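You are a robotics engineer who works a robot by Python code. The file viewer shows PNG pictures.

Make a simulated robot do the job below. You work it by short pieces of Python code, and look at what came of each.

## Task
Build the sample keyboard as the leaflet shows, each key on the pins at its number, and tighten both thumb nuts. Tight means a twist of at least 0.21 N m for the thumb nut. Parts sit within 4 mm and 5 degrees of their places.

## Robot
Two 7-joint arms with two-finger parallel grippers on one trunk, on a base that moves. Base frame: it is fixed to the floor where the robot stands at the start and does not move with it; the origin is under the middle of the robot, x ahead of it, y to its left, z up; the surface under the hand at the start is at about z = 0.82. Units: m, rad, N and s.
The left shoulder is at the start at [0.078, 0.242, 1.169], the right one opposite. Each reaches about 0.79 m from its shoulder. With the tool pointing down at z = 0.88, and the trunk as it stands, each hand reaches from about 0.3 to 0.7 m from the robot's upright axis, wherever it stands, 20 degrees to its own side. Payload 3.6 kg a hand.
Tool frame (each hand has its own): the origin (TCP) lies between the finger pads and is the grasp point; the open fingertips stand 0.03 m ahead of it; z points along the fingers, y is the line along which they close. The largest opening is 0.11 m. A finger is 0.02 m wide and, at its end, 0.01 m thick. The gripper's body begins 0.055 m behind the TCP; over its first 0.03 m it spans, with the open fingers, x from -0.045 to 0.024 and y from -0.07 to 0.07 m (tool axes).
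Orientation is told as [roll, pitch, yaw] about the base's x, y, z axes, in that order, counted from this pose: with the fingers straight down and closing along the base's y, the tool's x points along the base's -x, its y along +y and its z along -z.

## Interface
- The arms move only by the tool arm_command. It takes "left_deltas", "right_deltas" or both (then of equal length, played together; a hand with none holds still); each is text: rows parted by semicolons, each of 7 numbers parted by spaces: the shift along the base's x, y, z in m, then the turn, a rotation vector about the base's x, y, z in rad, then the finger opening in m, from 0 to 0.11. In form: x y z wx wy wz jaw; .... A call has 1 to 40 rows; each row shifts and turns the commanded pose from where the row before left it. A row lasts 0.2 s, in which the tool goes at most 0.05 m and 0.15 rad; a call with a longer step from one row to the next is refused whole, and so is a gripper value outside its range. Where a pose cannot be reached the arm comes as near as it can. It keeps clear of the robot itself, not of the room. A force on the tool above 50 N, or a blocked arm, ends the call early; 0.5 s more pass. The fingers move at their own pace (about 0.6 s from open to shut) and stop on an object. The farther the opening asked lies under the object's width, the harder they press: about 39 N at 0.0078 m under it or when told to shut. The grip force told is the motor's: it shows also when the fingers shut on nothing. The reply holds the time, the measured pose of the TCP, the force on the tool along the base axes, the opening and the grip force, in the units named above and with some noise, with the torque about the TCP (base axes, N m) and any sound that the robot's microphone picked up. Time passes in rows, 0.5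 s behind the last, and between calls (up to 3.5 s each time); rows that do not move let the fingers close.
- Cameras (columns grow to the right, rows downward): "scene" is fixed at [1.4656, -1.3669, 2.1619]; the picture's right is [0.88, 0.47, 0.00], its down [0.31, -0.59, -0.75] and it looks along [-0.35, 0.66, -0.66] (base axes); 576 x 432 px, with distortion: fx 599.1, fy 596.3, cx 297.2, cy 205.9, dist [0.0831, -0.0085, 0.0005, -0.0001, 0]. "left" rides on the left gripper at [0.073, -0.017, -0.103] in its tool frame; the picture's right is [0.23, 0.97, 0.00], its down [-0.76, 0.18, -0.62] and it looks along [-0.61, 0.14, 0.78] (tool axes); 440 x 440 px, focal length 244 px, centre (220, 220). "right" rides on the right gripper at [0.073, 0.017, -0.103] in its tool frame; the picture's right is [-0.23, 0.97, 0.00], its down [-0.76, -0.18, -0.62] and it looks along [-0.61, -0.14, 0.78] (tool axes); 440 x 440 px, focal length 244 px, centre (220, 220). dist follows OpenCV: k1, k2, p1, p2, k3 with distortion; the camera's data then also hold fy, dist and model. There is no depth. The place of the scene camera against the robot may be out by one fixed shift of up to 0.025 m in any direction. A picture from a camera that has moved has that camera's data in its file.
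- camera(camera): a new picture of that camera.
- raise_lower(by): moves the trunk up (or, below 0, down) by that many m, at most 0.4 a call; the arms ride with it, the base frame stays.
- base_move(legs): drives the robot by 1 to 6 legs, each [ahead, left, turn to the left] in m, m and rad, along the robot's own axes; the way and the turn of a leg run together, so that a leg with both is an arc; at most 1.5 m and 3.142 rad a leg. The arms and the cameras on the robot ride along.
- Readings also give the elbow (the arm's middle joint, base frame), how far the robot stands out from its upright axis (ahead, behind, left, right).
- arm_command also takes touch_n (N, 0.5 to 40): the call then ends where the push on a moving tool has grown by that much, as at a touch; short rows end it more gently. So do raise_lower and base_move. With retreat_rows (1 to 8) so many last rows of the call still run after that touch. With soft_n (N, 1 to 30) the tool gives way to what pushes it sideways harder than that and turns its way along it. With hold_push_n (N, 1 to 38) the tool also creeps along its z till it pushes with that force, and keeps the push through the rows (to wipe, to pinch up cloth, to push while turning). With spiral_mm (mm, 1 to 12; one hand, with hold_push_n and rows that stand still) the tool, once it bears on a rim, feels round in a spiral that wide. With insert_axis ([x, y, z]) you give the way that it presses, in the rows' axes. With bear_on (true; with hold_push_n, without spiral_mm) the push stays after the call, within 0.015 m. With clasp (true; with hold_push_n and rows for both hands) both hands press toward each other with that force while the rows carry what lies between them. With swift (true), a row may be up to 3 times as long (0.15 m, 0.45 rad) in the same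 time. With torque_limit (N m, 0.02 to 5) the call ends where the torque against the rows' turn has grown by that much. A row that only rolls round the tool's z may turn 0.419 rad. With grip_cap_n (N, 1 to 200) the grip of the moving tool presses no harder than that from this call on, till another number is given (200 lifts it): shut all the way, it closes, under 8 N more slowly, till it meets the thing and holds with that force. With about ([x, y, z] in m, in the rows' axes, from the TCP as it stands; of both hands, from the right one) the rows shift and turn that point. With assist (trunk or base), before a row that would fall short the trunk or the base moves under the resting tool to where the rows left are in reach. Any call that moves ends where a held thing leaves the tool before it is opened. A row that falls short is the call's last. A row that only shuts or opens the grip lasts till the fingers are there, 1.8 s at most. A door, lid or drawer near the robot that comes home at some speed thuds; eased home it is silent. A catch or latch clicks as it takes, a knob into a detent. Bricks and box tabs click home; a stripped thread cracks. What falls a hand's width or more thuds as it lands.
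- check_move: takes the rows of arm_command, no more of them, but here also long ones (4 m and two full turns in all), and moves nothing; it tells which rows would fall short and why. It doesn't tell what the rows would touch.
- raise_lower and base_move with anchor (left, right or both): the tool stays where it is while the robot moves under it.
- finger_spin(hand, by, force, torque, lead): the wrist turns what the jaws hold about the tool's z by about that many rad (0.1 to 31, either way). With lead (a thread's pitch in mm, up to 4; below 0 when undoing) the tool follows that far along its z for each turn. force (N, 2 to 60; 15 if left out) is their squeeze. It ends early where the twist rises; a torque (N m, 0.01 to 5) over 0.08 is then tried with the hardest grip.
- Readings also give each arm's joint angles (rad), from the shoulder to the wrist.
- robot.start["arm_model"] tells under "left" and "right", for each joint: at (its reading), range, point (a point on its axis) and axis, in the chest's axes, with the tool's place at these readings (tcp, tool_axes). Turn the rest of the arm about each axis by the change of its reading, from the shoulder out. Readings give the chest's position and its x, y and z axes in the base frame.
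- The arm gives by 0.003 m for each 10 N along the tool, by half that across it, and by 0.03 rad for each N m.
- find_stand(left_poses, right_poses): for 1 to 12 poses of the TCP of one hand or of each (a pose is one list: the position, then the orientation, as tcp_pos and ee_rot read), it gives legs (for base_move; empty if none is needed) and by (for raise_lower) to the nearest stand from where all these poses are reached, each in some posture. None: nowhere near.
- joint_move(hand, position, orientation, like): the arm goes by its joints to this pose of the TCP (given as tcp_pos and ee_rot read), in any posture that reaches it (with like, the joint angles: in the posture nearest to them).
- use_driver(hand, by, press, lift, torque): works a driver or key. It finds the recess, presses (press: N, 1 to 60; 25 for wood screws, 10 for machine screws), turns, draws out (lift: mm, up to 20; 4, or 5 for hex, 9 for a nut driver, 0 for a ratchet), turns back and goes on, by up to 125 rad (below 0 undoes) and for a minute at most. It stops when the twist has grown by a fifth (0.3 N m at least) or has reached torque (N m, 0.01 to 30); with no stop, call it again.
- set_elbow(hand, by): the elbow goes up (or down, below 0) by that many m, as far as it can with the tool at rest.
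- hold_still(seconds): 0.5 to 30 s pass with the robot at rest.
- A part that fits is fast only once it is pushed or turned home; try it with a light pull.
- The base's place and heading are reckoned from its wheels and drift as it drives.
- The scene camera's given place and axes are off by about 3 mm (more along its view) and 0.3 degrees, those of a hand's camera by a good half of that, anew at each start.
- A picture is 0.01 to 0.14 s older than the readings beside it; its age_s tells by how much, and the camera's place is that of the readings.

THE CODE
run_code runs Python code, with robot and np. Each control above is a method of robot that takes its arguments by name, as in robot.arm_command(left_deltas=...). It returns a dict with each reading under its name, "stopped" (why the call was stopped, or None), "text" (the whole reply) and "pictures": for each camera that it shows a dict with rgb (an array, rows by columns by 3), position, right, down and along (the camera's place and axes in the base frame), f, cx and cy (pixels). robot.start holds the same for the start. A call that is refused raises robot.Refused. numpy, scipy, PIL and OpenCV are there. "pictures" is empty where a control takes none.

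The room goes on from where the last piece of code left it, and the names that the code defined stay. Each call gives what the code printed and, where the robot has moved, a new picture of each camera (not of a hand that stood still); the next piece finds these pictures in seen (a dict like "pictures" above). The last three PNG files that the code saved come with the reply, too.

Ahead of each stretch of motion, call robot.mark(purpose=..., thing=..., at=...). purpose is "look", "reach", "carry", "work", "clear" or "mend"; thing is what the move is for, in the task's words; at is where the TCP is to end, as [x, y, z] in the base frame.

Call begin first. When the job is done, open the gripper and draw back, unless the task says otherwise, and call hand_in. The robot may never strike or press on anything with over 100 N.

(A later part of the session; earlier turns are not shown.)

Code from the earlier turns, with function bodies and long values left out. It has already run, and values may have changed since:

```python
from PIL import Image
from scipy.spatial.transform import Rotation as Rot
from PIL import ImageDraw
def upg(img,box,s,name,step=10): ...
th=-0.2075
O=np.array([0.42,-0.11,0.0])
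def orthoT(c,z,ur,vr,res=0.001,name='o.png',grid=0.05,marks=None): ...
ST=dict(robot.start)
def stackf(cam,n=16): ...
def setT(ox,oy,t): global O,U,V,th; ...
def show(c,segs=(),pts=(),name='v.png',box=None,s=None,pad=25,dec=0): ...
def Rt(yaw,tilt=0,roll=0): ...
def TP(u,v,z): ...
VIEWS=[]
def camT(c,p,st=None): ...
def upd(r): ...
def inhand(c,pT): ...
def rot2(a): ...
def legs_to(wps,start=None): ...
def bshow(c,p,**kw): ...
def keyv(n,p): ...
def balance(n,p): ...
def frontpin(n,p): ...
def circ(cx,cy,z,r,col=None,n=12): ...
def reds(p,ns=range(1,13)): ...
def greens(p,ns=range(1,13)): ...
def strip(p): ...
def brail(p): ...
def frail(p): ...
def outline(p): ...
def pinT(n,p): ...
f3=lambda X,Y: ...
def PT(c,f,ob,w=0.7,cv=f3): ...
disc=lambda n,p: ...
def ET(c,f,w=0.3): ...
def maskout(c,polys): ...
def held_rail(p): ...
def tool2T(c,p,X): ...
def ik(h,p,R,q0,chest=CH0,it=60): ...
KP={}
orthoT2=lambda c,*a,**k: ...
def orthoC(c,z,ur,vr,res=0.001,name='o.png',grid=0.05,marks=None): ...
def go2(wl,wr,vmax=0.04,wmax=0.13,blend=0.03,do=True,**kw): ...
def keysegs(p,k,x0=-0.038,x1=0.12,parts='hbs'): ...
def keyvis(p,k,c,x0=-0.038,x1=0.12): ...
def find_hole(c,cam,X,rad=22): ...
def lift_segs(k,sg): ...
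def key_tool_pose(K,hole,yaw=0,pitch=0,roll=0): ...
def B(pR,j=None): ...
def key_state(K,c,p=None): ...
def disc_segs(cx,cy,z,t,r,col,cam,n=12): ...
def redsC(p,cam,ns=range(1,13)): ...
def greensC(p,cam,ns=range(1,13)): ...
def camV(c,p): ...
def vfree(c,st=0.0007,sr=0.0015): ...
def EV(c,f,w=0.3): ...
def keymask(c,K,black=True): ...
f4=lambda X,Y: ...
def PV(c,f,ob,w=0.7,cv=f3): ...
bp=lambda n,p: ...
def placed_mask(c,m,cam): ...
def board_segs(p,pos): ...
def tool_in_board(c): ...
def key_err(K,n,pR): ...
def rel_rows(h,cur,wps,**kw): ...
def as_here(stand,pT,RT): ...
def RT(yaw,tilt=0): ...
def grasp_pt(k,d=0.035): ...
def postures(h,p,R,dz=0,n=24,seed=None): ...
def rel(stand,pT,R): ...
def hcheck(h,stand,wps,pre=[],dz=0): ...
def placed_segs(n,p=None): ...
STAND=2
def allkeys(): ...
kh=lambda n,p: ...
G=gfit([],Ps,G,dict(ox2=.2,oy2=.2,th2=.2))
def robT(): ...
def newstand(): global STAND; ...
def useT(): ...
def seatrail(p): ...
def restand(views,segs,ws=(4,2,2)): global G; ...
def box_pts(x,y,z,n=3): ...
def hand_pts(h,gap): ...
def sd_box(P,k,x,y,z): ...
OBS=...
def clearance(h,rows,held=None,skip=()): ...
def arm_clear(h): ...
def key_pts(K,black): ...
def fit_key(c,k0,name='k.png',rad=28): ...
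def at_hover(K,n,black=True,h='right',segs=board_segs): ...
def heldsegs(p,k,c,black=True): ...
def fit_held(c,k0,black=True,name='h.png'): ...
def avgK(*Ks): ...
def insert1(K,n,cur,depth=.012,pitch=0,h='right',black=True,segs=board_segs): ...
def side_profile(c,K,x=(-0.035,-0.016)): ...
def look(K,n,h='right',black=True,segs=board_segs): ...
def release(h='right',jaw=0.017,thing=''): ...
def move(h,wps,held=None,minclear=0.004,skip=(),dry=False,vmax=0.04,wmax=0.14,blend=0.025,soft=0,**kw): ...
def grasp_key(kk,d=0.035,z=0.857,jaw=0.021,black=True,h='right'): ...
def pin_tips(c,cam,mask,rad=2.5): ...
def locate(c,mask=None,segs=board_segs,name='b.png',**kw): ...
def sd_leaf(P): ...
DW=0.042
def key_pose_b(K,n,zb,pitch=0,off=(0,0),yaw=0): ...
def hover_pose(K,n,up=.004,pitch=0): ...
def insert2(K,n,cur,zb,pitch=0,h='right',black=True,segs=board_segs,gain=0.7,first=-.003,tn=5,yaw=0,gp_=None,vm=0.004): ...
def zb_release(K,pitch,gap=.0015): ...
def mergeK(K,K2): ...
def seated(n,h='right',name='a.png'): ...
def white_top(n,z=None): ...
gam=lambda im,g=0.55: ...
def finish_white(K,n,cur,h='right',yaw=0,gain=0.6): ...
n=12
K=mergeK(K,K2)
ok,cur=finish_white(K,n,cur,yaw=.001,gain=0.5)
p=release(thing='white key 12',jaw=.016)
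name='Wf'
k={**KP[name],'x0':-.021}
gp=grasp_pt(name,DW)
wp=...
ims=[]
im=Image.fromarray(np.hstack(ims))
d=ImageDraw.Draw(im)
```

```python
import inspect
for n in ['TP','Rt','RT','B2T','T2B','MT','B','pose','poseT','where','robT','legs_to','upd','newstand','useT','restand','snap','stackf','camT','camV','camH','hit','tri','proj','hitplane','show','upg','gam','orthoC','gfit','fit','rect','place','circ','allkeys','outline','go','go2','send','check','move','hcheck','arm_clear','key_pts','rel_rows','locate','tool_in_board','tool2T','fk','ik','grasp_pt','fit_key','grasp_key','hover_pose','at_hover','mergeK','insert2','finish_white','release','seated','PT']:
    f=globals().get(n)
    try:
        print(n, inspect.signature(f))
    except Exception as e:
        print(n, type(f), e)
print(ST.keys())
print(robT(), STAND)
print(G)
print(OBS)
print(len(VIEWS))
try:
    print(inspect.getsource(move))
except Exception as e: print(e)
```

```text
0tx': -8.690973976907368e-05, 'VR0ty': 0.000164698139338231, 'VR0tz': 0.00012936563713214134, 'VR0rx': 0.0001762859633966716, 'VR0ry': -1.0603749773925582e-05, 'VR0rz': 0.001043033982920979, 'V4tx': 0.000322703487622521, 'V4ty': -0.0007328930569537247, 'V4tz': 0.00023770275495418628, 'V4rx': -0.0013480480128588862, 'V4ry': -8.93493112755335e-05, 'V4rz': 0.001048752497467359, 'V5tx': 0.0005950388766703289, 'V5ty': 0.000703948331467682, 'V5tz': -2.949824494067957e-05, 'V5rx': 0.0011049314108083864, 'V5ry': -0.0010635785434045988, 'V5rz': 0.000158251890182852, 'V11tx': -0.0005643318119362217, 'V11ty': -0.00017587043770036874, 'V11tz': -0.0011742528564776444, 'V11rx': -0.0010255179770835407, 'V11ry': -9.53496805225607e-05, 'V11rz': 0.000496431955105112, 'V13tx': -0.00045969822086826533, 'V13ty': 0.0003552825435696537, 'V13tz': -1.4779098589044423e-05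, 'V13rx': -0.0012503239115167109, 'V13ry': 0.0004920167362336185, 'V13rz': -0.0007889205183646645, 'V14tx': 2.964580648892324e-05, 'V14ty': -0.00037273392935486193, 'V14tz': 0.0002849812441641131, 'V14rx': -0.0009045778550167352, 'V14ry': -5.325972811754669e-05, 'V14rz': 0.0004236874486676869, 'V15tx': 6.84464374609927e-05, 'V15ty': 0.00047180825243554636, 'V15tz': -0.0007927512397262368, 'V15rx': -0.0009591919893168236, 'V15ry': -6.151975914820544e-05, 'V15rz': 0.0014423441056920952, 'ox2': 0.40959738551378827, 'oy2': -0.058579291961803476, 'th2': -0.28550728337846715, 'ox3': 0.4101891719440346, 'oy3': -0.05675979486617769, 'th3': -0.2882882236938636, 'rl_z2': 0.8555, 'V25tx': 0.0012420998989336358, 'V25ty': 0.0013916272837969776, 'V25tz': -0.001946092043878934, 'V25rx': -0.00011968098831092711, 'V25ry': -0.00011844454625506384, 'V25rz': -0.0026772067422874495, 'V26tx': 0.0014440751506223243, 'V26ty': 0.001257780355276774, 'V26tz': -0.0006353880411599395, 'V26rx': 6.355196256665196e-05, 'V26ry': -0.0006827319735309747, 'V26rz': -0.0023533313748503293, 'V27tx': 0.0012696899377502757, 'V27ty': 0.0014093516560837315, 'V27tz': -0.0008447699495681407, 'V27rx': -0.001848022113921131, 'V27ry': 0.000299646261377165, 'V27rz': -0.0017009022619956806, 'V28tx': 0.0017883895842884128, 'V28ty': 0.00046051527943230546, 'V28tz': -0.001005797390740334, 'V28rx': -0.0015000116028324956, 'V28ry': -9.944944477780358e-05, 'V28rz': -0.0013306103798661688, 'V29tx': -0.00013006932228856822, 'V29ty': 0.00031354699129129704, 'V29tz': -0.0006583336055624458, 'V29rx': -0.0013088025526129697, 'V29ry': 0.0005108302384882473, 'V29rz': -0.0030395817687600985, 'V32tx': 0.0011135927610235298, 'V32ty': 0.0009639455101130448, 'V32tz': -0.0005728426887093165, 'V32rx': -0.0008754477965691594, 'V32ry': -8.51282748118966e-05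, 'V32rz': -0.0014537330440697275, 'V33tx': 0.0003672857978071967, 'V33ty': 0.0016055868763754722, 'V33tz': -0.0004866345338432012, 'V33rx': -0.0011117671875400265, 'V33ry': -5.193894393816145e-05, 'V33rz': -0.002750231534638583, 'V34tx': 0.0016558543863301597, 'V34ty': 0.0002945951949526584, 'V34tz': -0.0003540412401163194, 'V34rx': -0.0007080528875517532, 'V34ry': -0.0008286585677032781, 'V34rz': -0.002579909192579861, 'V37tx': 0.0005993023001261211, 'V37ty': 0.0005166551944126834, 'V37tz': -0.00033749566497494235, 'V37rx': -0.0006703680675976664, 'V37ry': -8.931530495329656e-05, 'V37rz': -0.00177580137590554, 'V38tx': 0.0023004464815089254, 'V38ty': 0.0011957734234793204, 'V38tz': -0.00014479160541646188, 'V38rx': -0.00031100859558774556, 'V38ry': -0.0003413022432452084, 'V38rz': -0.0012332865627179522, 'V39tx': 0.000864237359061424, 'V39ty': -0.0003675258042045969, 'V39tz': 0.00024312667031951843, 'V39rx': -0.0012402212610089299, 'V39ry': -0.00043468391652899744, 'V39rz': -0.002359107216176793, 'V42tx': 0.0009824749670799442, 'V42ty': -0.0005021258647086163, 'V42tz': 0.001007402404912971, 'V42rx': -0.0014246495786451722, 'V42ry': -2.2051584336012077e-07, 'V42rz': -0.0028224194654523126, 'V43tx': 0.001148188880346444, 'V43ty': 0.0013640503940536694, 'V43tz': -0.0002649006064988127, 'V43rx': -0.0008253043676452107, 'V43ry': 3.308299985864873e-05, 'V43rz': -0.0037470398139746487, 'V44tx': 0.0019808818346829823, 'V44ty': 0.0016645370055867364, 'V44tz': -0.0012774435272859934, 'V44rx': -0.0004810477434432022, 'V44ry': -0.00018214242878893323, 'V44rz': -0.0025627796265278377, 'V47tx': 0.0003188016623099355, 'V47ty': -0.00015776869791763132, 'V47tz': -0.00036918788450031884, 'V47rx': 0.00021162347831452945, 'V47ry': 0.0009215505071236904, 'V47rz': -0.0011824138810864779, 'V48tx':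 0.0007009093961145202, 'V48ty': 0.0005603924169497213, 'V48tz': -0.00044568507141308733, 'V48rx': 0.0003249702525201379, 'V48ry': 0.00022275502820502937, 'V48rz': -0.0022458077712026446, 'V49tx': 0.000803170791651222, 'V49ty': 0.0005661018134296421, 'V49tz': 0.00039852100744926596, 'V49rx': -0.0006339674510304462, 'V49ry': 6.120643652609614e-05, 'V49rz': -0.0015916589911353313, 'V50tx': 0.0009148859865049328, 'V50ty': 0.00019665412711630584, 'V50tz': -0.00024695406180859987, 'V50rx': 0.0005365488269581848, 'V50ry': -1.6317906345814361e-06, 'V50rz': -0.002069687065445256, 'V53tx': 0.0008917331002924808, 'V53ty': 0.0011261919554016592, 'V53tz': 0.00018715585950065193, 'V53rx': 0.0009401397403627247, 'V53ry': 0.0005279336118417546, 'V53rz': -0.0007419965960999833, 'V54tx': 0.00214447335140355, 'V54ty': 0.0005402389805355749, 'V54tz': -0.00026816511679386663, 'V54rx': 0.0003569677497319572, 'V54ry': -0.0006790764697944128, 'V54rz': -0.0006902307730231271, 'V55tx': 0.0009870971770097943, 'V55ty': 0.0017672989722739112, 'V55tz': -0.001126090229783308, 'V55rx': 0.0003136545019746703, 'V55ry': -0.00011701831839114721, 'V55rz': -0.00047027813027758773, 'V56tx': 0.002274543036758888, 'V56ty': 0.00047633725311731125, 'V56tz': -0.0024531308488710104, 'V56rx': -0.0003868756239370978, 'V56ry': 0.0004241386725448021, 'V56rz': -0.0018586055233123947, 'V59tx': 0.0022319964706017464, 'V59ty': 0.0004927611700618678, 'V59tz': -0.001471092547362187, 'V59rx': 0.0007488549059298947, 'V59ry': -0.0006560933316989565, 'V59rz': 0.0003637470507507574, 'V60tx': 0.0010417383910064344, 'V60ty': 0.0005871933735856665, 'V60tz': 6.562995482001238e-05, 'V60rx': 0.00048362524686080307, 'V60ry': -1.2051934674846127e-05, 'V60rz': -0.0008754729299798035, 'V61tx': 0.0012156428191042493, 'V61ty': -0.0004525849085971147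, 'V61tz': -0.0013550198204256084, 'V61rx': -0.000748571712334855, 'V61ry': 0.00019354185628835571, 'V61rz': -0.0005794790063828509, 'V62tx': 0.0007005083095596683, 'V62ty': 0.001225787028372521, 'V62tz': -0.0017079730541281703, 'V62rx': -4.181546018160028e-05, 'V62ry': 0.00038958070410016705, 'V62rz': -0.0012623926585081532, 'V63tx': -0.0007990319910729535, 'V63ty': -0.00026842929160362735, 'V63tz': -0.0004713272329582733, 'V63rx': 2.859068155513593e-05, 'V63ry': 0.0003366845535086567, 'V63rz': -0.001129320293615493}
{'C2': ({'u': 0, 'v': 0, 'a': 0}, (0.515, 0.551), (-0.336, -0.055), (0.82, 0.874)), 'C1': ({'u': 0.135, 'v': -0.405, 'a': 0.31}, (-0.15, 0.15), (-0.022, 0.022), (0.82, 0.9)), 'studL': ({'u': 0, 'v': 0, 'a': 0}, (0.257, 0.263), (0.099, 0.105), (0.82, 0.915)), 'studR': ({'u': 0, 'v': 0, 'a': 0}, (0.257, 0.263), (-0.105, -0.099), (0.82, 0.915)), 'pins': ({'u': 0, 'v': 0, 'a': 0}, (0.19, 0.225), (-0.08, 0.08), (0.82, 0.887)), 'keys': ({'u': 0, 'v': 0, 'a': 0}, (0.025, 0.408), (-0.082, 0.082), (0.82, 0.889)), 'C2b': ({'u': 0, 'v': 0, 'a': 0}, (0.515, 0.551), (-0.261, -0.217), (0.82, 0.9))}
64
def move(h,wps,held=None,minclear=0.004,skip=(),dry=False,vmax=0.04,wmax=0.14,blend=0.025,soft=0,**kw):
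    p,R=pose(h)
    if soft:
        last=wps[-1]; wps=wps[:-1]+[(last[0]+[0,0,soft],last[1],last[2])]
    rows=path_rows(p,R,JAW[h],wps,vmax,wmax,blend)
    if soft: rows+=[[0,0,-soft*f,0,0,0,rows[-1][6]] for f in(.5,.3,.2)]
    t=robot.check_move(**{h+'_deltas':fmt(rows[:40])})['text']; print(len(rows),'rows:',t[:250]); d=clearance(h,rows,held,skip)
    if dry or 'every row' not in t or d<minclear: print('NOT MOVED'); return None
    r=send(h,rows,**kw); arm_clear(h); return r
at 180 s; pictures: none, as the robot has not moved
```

```python
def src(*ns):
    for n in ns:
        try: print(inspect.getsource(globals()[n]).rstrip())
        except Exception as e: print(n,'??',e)
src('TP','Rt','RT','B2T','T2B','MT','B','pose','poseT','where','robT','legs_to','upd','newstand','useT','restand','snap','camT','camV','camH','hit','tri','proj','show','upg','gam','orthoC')
print({k:round(v,5) for k,v in G.items() if not k.startswith('V')})
```

```text
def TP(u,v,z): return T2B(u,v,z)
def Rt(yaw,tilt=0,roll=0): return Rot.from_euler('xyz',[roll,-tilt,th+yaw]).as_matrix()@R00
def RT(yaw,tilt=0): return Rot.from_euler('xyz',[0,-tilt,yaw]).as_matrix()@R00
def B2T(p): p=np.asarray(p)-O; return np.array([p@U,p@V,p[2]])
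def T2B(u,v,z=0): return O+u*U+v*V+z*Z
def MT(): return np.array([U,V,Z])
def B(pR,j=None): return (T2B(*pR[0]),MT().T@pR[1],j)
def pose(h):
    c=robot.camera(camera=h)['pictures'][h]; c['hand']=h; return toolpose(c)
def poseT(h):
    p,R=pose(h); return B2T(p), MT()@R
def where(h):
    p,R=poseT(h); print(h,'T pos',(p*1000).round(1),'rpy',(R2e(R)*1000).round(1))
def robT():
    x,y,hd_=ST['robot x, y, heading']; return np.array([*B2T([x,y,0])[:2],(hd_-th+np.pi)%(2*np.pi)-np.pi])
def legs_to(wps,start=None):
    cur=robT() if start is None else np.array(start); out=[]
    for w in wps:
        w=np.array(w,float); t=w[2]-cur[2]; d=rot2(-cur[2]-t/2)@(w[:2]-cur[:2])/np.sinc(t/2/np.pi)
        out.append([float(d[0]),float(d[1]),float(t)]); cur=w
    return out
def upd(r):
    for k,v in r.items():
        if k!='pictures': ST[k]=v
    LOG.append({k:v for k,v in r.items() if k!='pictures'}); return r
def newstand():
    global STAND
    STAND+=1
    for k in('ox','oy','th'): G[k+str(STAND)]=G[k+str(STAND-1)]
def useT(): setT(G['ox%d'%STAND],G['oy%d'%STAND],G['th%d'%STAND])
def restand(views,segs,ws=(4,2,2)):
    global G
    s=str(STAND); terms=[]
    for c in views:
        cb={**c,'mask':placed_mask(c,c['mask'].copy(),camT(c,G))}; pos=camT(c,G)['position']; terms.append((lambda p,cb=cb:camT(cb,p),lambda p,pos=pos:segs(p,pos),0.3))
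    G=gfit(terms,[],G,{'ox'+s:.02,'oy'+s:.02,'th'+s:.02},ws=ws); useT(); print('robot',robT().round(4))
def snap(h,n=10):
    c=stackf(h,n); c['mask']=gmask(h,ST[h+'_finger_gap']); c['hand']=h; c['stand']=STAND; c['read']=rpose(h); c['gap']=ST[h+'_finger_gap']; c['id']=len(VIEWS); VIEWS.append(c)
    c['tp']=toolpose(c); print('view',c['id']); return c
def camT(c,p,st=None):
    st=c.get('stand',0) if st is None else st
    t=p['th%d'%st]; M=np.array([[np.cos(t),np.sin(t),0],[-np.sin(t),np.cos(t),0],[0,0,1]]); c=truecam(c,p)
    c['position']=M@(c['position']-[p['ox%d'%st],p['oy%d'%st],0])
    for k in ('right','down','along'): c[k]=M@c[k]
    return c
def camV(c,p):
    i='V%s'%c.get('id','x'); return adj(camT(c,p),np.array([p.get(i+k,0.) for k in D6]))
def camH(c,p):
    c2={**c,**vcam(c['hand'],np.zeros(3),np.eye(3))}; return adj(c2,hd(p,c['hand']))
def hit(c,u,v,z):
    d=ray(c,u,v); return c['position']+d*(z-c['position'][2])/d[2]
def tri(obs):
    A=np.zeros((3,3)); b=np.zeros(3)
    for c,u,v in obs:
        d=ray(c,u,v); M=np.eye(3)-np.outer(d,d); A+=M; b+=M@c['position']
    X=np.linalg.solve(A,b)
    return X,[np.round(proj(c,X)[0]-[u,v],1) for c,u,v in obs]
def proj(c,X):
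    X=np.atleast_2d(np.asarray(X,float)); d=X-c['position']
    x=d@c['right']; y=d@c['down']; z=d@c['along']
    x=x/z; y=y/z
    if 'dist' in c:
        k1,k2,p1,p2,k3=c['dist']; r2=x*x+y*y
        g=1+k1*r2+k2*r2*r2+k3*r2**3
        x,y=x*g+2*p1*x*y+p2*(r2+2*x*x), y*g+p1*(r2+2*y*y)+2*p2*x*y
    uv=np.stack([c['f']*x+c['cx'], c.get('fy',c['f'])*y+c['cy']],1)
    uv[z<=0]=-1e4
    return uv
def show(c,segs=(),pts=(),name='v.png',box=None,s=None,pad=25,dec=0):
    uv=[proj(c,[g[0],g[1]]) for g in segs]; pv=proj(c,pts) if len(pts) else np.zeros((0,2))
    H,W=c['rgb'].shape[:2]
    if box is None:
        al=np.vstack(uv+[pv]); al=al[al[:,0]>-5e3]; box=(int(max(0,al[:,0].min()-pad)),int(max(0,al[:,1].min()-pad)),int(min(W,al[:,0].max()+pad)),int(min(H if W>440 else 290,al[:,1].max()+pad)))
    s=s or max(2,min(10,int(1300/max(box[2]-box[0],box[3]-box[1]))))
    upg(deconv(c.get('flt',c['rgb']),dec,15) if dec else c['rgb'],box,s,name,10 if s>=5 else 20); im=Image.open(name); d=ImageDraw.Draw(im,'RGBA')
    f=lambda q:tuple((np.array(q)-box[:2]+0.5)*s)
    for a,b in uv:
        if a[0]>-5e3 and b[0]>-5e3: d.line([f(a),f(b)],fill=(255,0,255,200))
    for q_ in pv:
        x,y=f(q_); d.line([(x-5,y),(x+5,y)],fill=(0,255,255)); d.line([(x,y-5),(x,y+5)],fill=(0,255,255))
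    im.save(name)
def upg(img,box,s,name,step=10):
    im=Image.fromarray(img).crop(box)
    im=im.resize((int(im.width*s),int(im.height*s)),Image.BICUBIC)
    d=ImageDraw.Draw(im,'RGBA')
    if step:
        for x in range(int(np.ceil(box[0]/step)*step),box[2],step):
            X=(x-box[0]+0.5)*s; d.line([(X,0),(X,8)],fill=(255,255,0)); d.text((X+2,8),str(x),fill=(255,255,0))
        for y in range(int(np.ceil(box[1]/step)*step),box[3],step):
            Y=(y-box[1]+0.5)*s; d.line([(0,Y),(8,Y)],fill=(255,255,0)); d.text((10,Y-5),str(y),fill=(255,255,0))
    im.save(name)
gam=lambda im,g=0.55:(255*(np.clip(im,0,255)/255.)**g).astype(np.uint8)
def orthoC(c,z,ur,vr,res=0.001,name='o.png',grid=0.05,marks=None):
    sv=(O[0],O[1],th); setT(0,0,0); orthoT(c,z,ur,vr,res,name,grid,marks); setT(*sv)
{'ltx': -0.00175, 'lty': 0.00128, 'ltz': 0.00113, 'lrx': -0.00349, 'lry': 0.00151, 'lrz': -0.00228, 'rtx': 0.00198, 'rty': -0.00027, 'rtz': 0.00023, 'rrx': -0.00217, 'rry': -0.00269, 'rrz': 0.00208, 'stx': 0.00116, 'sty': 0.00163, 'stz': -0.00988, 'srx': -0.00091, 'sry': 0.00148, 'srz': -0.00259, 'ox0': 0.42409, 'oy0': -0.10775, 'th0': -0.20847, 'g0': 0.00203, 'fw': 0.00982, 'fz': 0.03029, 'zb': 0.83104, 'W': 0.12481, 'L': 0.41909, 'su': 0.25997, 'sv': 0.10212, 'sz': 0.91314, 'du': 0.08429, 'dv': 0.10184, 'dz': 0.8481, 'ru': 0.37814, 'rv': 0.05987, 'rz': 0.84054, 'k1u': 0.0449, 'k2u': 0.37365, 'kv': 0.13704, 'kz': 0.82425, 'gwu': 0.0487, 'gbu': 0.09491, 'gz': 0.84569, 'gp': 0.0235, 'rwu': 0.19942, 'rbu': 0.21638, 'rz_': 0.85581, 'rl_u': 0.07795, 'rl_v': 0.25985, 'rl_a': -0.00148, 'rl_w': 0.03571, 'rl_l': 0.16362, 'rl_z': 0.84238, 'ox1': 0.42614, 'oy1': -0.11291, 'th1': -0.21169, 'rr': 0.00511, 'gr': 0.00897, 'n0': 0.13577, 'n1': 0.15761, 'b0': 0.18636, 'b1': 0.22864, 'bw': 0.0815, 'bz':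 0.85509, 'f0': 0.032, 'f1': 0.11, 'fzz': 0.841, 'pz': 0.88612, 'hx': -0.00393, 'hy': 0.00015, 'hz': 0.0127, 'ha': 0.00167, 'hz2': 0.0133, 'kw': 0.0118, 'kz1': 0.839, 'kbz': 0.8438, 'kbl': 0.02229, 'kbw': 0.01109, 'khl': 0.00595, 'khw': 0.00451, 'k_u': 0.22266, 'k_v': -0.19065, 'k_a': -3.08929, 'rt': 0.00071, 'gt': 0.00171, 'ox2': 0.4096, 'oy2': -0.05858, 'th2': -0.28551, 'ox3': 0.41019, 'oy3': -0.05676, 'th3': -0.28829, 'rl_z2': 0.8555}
at 180 s; pictures: none, as the robot has not moved
```

```python
sc=stackf('scene',12); sc['stand']=0
upg(gam(sc['flt'],.8),(100,90,420,330),4,'s.png',20)
def sheet(ids,name,s=2,g=.7):
    ims=[Image.fromarray(gam(VIEWS[i]['flt'],g)).resize((440*s,440*s),Image.BICUBIC) for i in ids]
    im=Image.new('RGB',(440*s*len(ids),440*s))
    for k,i_ in enumerate(ims): im.paste(i_,(440*s*k,0))
    im.save(name)
sheet([35,40],'a.png'); sheet([51,10],'b.png')
print(ST['text'])
import os; print(sorted(os.listdir('.')))
```

```text
time_s: 179.7
left_tcp_pos: [0.8119, -0.7581, 1.2304]
left_ee_rot: [-0.001, -0.004, 1.545]
left_wrist_force: [-0.4, 0.0, 0.1]
left_mean force: [-0.15, 0.21, -0.03]
left_torque: [-0.03, 0.0, -0.03]
left_finger_gap: 0.0501
left_finger_force: 0.0
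left_joint angles: [2.197, 1.066, -1.688, 1.808, 2.777, -2.339, 0.061]
left_elbow: [1.0268, -0.9326, 1.3345]
right_tcp_pos: [0.6168, -0.1989, 0.91]
right_ee_rot: [0.003, -0.045, -0.287]
right_wrist_force: [-0.4, 0.3, 0.3]
right_mean force: [0.7, 0.12, -0.83]
right_torque: [-0.03, 0.01, 0.03]
right_finger_gap: 0.016
right_finger_force: 0.1
right_joint angles: [1.414, 0.168, -1.541, 0.387, -2.128, 1.646, -0.002]
right_elbow: [0.8894, -0.1652, 1.1672]
right joints allow a turn about the tool's z of: [2.967, -2.967]
trunk travel left (down, up): [-0.363, 0.4]
robot x, y, heading: [1.2416, -0.4352, 3.128]
stands out: [0.727, 0.308, 0.569, 0.327]
chest position: [1.2054, -0.4361, 1.2481]
chest axes: [[-0.9951, 0.016, -0.0975], [-0.0161, -0.9999, -0.0001], [-0.0975, 0.0015, 0.9952]]
stops so far: 1, the hardest at 63 N
['.link', '.mark', '.new', '.shown', 'a.png', 'b.png', 'body.png', 'c.png', 'floor.png', 'h.png', 'k.png', 'l.png', 'leaf.png', 'now.json', 'pics', 'printed.txt', 'r.png', 's.png']
at 180 s; pictures: s.png, a.png, b.png
```

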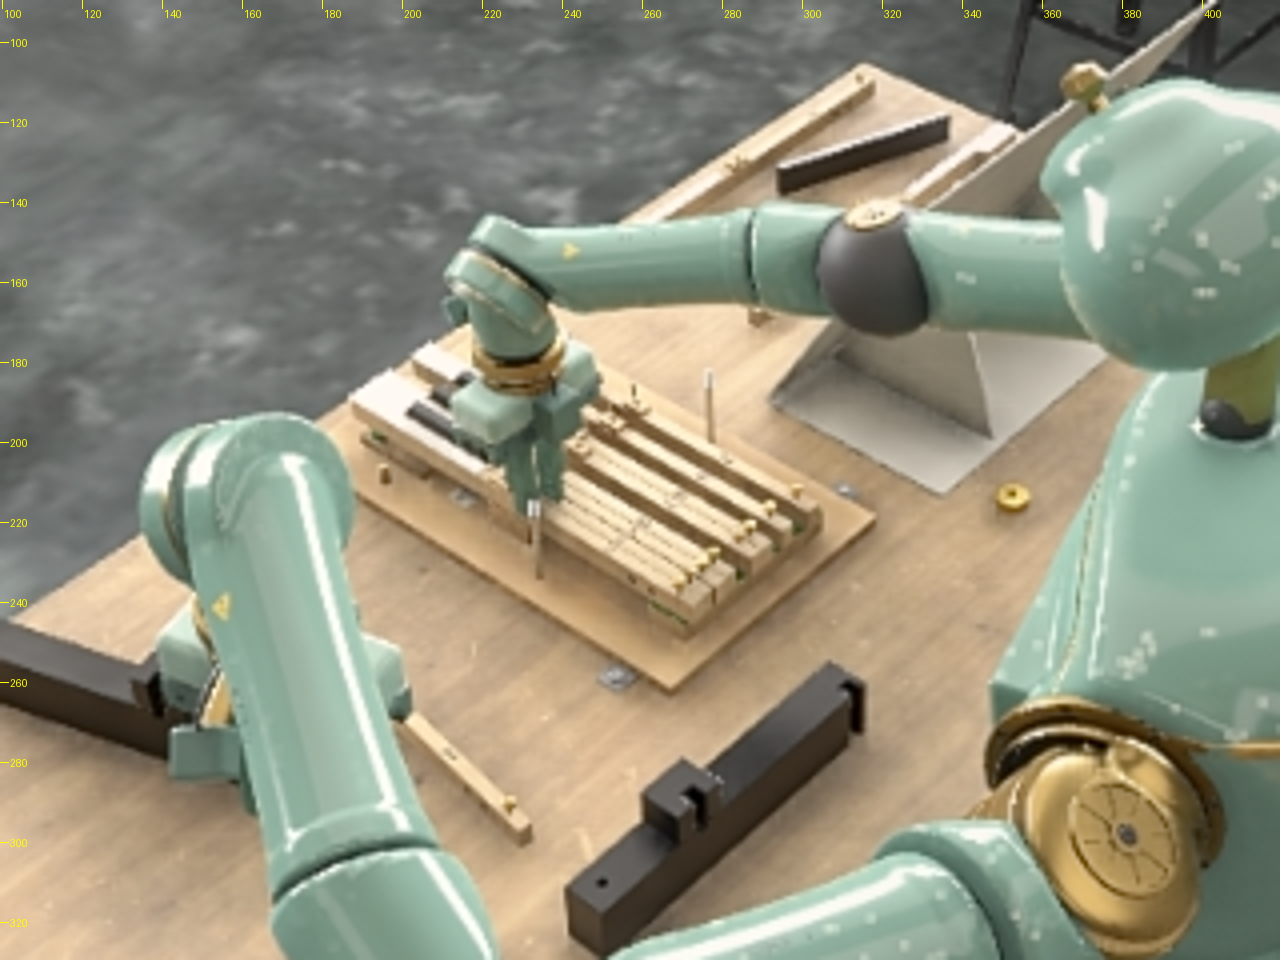

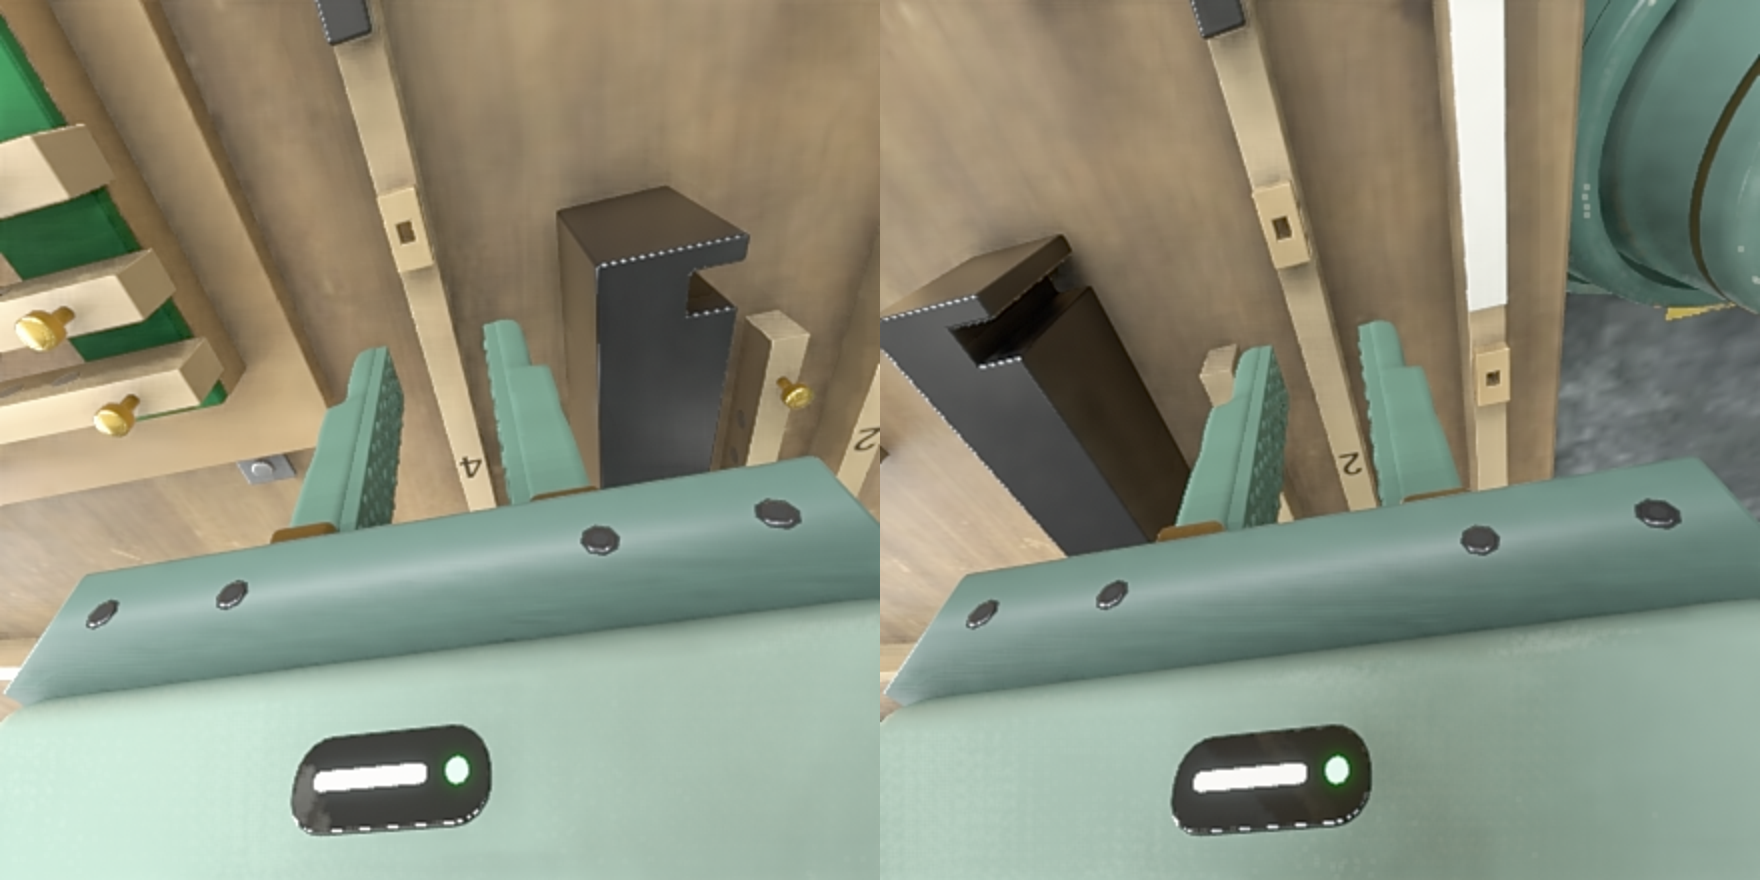

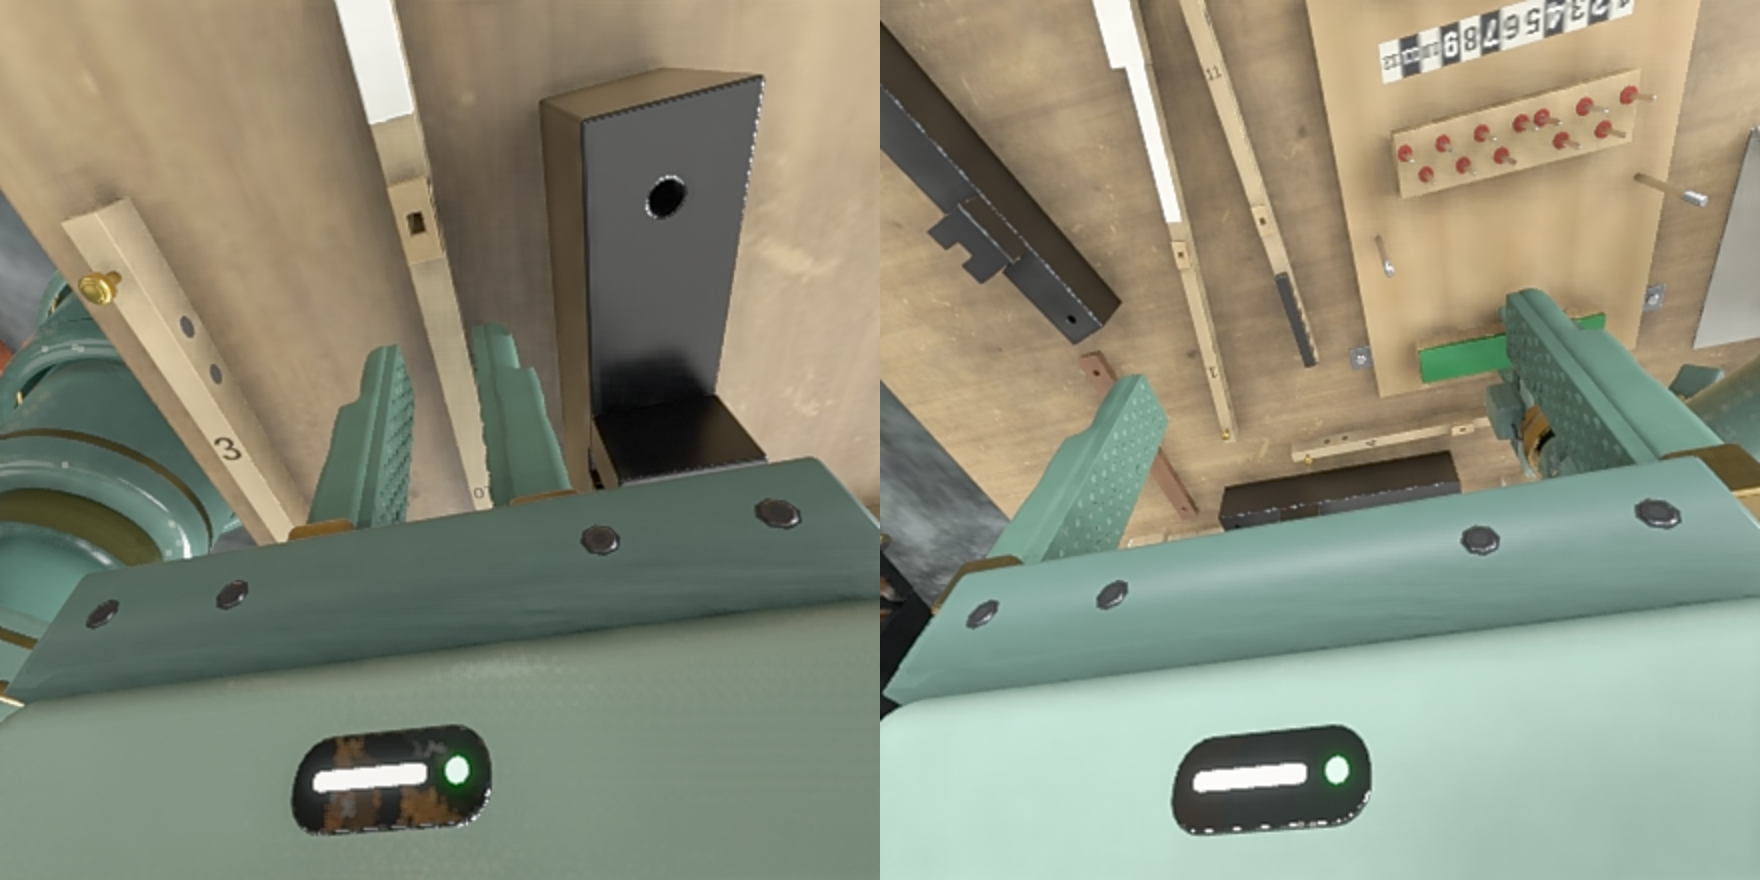

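View /leaf.png

```text
The path /leaf.png does not exist. Please provide a valid path.
```

```python
print(os.getcwd()); Image.open('leaf.png').save('c.png')
import types
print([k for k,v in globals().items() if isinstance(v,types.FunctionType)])
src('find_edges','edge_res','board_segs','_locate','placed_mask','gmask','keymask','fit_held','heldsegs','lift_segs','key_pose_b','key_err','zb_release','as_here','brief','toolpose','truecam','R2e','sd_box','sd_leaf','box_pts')
```

```text
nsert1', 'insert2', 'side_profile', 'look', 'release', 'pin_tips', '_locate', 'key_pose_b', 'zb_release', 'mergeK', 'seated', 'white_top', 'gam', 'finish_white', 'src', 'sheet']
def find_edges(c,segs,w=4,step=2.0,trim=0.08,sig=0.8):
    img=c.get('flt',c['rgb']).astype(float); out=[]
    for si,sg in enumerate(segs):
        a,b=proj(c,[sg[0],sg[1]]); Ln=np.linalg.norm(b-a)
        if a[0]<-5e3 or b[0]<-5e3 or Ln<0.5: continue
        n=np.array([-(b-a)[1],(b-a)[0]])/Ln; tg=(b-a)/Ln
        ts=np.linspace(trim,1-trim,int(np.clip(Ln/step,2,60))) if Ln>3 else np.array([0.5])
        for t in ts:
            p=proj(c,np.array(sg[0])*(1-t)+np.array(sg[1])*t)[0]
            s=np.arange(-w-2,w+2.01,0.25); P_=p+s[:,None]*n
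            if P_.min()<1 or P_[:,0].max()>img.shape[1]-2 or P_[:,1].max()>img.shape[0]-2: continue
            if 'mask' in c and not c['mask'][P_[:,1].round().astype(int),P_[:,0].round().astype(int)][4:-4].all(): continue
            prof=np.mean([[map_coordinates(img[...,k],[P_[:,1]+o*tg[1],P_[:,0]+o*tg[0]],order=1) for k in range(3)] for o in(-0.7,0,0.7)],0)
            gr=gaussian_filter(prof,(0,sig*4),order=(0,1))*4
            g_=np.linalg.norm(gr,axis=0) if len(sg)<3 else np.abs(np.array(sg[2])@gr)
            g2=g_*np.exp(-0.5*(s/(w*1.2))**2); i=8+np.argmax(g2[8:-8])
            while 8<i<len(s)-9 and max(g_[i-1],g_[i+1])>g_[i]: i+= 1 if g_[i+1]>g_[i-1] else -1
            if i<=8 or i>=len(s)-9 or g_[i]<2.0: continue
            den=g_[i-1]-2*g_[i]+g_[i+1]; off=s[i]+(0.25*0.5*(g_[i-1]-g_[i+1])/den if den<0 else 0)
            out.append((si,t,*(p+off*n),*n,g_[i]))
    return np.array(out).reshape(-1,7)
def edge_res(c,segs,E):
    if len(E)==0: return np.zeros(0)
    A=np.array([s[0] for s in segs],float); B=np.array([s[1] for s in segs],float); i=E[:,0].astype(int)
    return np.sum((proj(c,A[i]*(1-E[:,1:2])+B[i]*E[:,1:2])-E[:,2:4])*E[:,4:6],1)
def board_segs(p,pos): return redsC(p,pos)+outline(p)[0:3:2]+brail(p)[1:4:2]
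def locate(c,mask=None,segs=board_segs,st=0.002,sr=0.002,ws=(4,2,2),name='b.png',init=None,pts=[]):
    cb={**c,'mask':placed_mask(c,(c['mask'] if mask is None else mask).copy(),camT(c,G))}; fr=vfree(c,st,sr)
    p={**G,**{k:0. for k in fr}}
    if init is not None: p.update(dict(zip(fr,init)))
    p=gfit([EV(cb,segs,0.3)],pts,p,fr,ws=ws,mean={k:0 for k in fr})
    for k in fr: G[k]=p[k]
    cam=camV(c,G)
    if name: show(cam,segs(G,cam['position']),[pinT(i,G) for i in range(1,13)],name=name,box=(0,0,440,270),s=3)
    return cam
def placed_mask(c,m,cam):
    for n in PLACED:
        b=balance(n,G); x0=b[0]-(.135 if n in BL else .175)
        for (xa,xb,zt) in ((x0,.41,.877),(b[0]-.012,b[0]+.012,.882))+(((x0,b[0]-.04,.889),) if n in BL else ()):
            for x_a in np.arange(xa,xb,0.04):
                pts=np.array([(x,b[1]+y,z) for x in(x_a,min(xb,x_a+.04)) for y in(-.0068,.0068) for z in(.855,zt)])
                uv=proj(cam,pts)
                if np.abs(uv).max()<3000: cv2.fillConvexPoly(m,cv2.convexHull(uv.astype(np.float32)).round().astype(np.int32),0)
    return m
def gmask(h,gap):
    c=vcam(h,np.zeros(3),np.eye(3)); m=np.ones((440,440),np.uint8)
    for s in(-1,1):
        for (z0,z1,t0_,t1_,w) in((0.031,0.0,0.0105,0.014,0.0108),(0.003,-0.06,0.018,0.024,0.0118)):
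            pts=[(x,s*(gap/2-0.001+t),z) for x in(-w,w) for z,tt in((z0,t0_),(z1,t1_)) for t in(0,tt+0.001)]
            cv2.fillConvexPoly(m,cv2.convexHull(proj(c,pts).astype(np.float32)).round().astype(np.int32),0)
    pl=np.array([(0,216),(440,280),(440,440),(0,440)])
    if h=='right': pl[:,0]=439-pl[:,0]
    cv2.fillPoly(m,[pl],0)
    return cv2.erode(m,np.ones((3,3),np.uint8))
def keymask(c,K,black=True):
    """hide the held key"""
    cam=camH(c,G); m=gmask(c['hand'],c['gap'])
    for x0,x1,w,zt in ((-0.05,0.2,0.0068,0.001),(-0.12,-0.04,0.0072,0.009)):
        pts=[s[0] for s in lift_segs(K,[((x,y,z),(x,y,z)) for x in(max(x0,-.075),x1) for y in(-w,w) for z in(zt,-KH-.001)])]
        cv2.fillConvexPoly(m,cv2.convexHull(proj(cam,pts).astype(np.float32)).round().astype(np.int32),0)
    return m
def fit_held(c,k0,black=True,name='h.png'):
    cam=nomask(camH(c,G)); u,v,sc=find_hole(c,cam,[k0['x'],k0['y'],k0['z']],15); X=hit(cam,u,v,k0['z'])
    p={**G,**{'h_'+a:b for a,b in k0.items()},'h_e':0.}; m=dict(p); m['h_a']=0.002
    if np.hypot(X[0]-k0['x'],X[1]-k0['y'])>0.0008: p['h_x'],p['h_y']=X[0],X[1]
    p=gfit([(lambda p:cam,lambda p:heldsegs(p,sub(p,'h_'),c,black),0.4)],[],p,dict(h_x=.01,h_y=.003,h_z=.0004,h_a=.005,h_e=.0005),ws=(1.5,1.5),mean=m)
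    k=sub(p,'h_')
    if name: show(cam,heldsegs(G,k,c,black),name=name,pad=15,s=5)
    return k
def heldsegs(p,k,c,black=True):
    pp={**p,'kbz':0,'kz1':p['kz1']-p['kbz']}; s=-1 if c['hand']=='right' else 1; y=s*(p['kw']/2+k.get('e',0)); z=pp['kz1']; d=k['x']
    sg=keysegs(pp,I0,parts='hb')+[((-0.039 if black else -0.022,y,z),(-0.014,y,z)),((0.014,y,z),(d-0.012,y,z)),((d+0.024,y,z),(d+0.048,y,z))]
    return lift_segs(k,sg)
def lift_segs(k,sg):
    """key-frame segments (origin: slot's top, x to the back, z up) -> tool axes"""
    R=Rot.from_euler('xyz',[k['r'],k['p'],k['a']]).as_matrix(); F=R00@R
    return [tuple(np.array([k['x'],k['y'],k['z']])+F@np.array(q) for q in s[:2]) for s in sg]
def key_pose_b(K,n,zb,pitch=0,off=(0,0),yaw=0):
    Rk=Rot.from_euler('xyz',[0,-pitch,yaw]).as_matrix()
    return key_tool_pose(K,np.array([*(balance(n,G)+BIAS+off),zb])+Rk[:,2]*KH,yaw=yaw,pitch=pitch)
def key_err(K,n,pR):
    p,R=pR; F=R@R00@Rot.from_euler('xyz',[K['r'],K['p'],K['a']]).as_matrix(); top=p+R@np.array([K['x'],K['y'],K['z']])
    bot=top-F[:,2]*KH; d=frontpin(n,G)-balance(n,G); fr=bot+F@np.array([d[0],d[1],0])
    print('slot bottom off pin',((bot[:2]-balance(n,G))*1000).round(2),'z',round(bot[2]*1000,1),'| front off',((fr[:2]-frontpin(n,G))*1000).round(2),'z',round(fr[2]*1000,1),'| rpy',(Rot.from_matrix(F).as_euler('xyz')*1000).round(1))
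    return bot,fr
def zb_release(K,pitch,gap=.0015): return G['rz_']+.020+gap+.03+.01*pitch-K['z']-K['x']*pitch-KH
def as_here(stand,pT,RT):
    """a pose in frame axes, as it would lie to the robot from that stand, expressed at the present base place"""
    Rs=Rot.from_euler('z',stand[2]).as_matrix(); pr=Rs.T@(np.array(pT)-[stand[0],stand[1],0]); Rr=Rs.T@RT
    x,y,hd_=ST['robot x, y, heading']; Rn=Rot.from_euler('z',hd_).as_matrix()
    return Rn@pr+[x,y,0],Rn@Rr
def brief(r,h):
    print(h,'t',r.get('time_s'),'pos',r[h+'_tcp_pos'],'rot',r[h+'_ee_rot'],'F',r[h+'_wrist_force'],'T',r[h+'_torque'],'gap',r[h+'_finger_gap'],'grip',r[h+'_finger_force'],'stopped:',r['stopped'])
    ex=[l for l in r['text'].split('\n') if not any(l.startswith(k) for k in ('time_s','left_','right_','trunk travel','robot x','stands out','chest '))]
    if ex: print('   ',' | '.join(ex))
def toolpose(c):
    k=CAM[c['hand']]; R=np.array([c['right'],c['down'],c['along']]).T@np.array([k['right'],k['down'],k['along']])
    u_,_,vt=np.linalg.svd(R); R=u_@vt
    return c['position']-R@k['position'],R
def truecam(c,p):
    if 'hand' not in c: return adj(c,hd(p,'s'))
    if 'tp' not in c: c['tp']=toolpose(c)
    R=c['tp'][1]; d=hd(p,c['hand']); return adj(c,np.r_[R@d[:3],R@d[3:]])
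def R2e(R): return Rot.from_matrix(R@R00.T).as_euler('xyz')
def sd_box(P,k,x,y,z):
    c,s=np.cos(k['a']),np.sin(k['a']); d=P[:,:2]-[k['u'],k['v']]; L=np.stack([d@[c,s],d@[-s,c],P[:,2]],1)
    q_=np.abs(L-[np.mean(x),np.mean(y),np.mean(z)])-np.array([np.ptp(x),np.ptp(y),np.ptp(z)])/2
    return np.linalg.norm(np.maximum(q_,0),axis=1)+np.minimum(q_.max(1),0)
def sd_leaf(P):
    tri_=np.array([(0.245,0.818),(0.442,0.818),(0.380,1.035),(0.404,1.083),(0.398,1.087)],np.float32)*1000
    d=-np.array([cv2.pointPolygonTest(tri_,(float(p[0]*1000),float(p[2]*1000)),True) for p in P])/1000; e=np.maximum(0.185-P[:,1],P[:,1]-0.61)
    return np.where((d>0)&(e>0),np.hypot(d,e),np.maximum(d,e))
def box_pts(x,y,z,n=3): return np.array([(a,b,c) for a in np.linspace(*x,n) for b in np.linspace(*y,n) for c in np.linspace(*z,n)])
at 180 s; pictures: c.png
```

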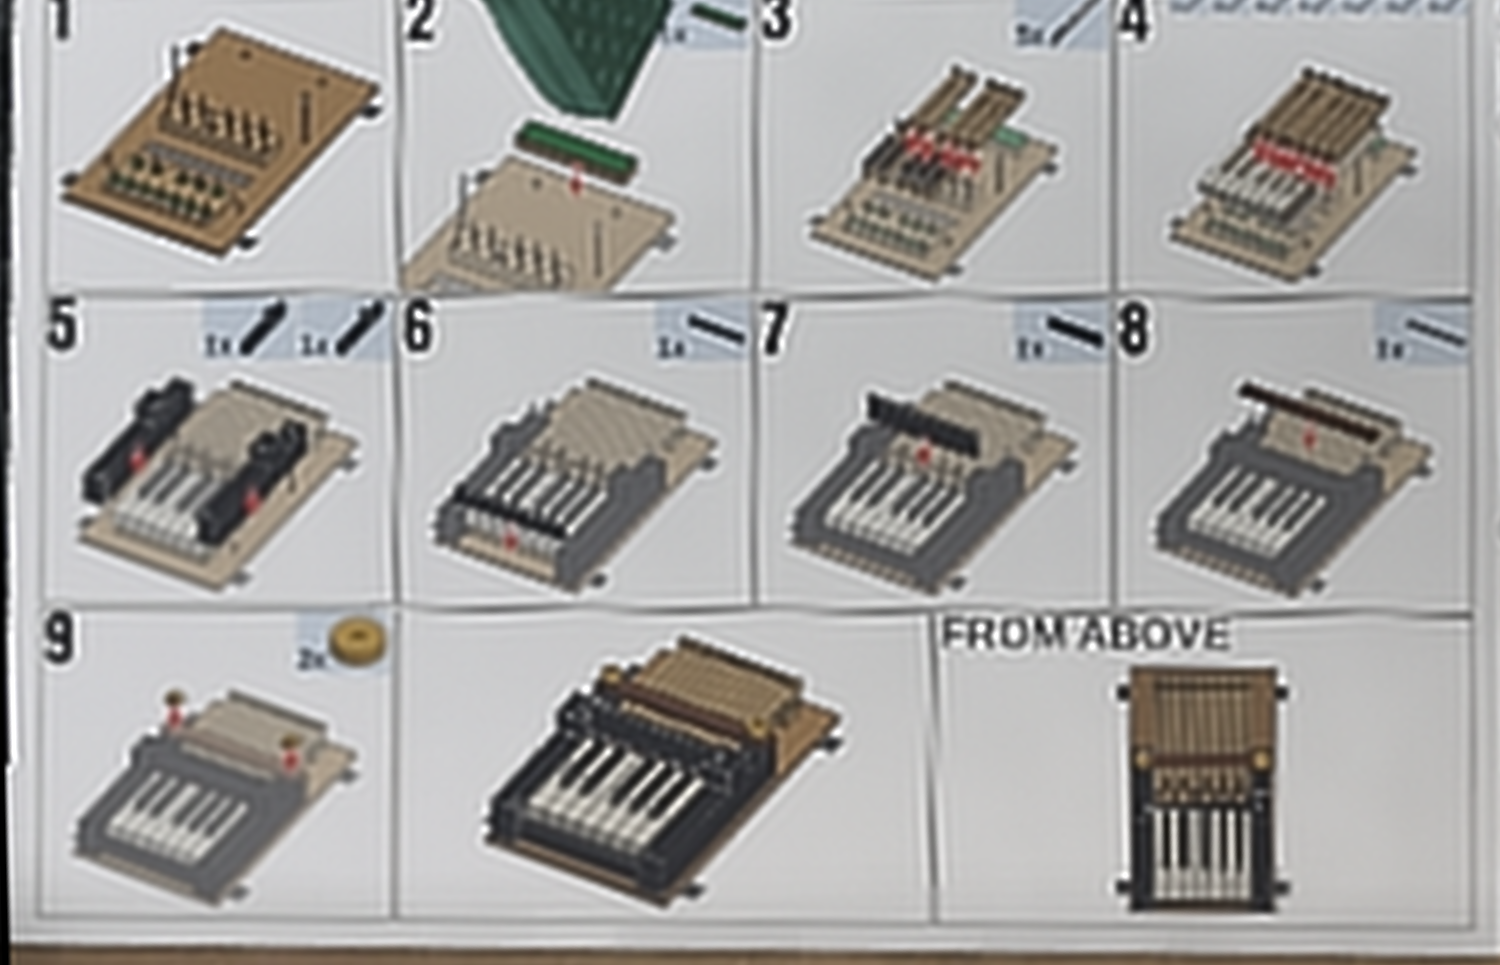

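```python
G.update(cf=-.258,cr=.020,cw=.0175,cy_=0.,ch=.054,cb0=-.095,cb1=-.053,cbh=.080,cs0=-.2518,cs1=-.2393,csd=.013,ct0=-.080,ct1=-.068,ctd=.013,chr=.004,zt=.819)
def boxes_hide(A,pos,boxes,eps=.0004):
    """which of the points A are hidden from pos by axis-aligned boxes"""
    A=np.atleast_2d(A); d=pos-A; hid=np.zeros(len(A),bool)
    for b in boxes:
        lo=np.array([q_[0] for q_ in b])+eps; hi=np.array([q_[1] for q_ in b])-eps
        with np.errstate(divide='ignore',invalid='ignore'):
            t0=(lo-A)/d; t1=(hi-A)/d
        tn=np.minimum(t0,t1).max(1); tf=np.maximum(t0,t1).min(1); hid|=(tn<tf)&(tf>0)&(tn<1)
    return hid
def cheek_boxes(p,s):
    w=p['cw']; Y=lambda a,b:tuple(sorted((s*a+s*p['cy_'],s*b+s*p['cy_'])))
    return [((p['cf'],p['cr']),Y(-w,w-p['csd']),(0,p['ch'])),((p['cf'],p['cs0']),Y(-w,w),(0,p['ch'])),((p['cs1'],p['cr']),Y(-w,w),(0,p['ch'])),
            ((p['cb0'],p['cb1']),Y(-w,w-p['ctd']),(0,p['cbh'])),((p['cb0'],p['ct0']),Y(-w,w),(0,p['cbh'])),((p['ct1'],p['cb1']),Y(-w,w),(0,p['cbh']))]
def cheek_edges(p,s):
    w=p['cw']; H=p['ch']; Hb=p['cbh']; f=p['cf']; r=p['cr']; b0=p['cb0']; b1=p['cb1']; L=[]
    def poly(P_,z): return [((*P_[i],z),(*P_[i+1],z)) for i in range(len(P_)-1)]
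    L+=poly([(b0,-w),(f,-w),(f,w),(p['cs0'],w),(p['cs0'],w-p['csd']),(p['cs1'],w-p['csd']),(p['cs1'],w),(b0,w)],H)
    L+=poly([(b1,w),(r,w),(r,-w),(b1,-w)],H)
    L+=poly([(b0,-w),(b0,w),(p['ct0'],w),(p['ct0'],w-p['ctd']),(p['ct1'],w-p['ctd']),(p['ct1'],w),(b1,w),(b1,-w),(b0,-w)],Hb)
    L+=poly([(f,-w),(f,w),(r,w),(r,-w),(f,-w)],0)
    L+=[((x,y,0),(x,y,H)) for x in(f,r) for y in(-w,w)]+[((x,y,H),(x,y,Hb)) for x in(b0,b1) for y in(-w,w)]
    L=[tuple(np.array([q_[0],s*(q_[1]+p['cy_']),q_[2]]) for q_ in e) for e in L]
    return L+circ(0,0,H,p['chr'],n=8)
def split(L,ln=.025):
    return L
_VC={}
def vis_segs(edges,boxes,Rm,t,pos,key,n=6):
    """edges in the part's axes -> the visible pieces in the outer axes; visibility is fixed per key"""
    if key not in _VC:
        pl=Rm.T@(pos-t); keep=[]
        for i,(a,b) in enumerate(edges):
            m=int(np.clip(np.linalg.norm(b-a)/.004,1,40)); tt=(np.arange(m)+.5)/m; v=~boxes_hide(a+(b-a)*tt[:,None],pl,boxes)
            j=0
            while j<m:
                if v[j]:
                    k=j
                    while k+1<m and v[k+1] and k-j<9: k+=1
                    keep.append((i,j/m,(k+1)/m)); j=k+1
                else: j+=1
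        _VC[key]=keep
    return [(t+Rm@(edges[i][0]+(edges[i][1]-edges[i][0])*a),t+Rm@(edges[i][0]+(edges[i][1]-edges[i][0])*b)) for i,a,b in _VC[key]]
Rz=lambda a:Rot.from_euler('z',a).as_matrix()
def cheek_on_table(p,nm,s,pos,key):
    return vis_segs(cheek_edges(p,s),cheek_boxes(p,s),Rz(p[nm+'a']),np.array([p[nm+'u'],p[nm+'v'],p['zt']]),pos,(nm,key))
G.update(C2u=.533,C2v=-.315,C2a=-np.pi/2)
def showm(items,name,s=2):
    ims=[]
    for cam,sg,box,sc_ in items:
        c2={**cam,'rgb':gam(cam['flt'],.6)}; show(c2,sg,name='_t.png',box=box,s=sc_); ims.append(Image.open('_t.png').copy())
    im=Image.new('RGB',(sum(i.width for i in ims),max(i.height for i in ims))); x=0
    for i in ims: im.paste(i,(x,0)); x+=i.width
    im.save(name)
SC3=sc
cs=[VIEWS[35],VIEWS[40],VIEWS[51],SC3]
sgf=lambda c,k:(lambda p:cheek_on_table(p,'C2',1,camT(c,G)['position'],k))
showm([(camT(cs[0],G),sgf(cs[0],0)(G),(260,70,400,260),4),(camT(cs[1],G),sgf(cs[1],1)(G),(0,100,170,290),4),(camT(cs[2],G),sgf(cs[2],2)(G),(255,20,400,260),4)],'a.png')
showm([(camT(cs[3],G),sgf(cs[3],3)(G),(230,245,330,335),10)],'b.png')
```

```text
at 180 s; pictures: a.png, _t.png, b.png
```

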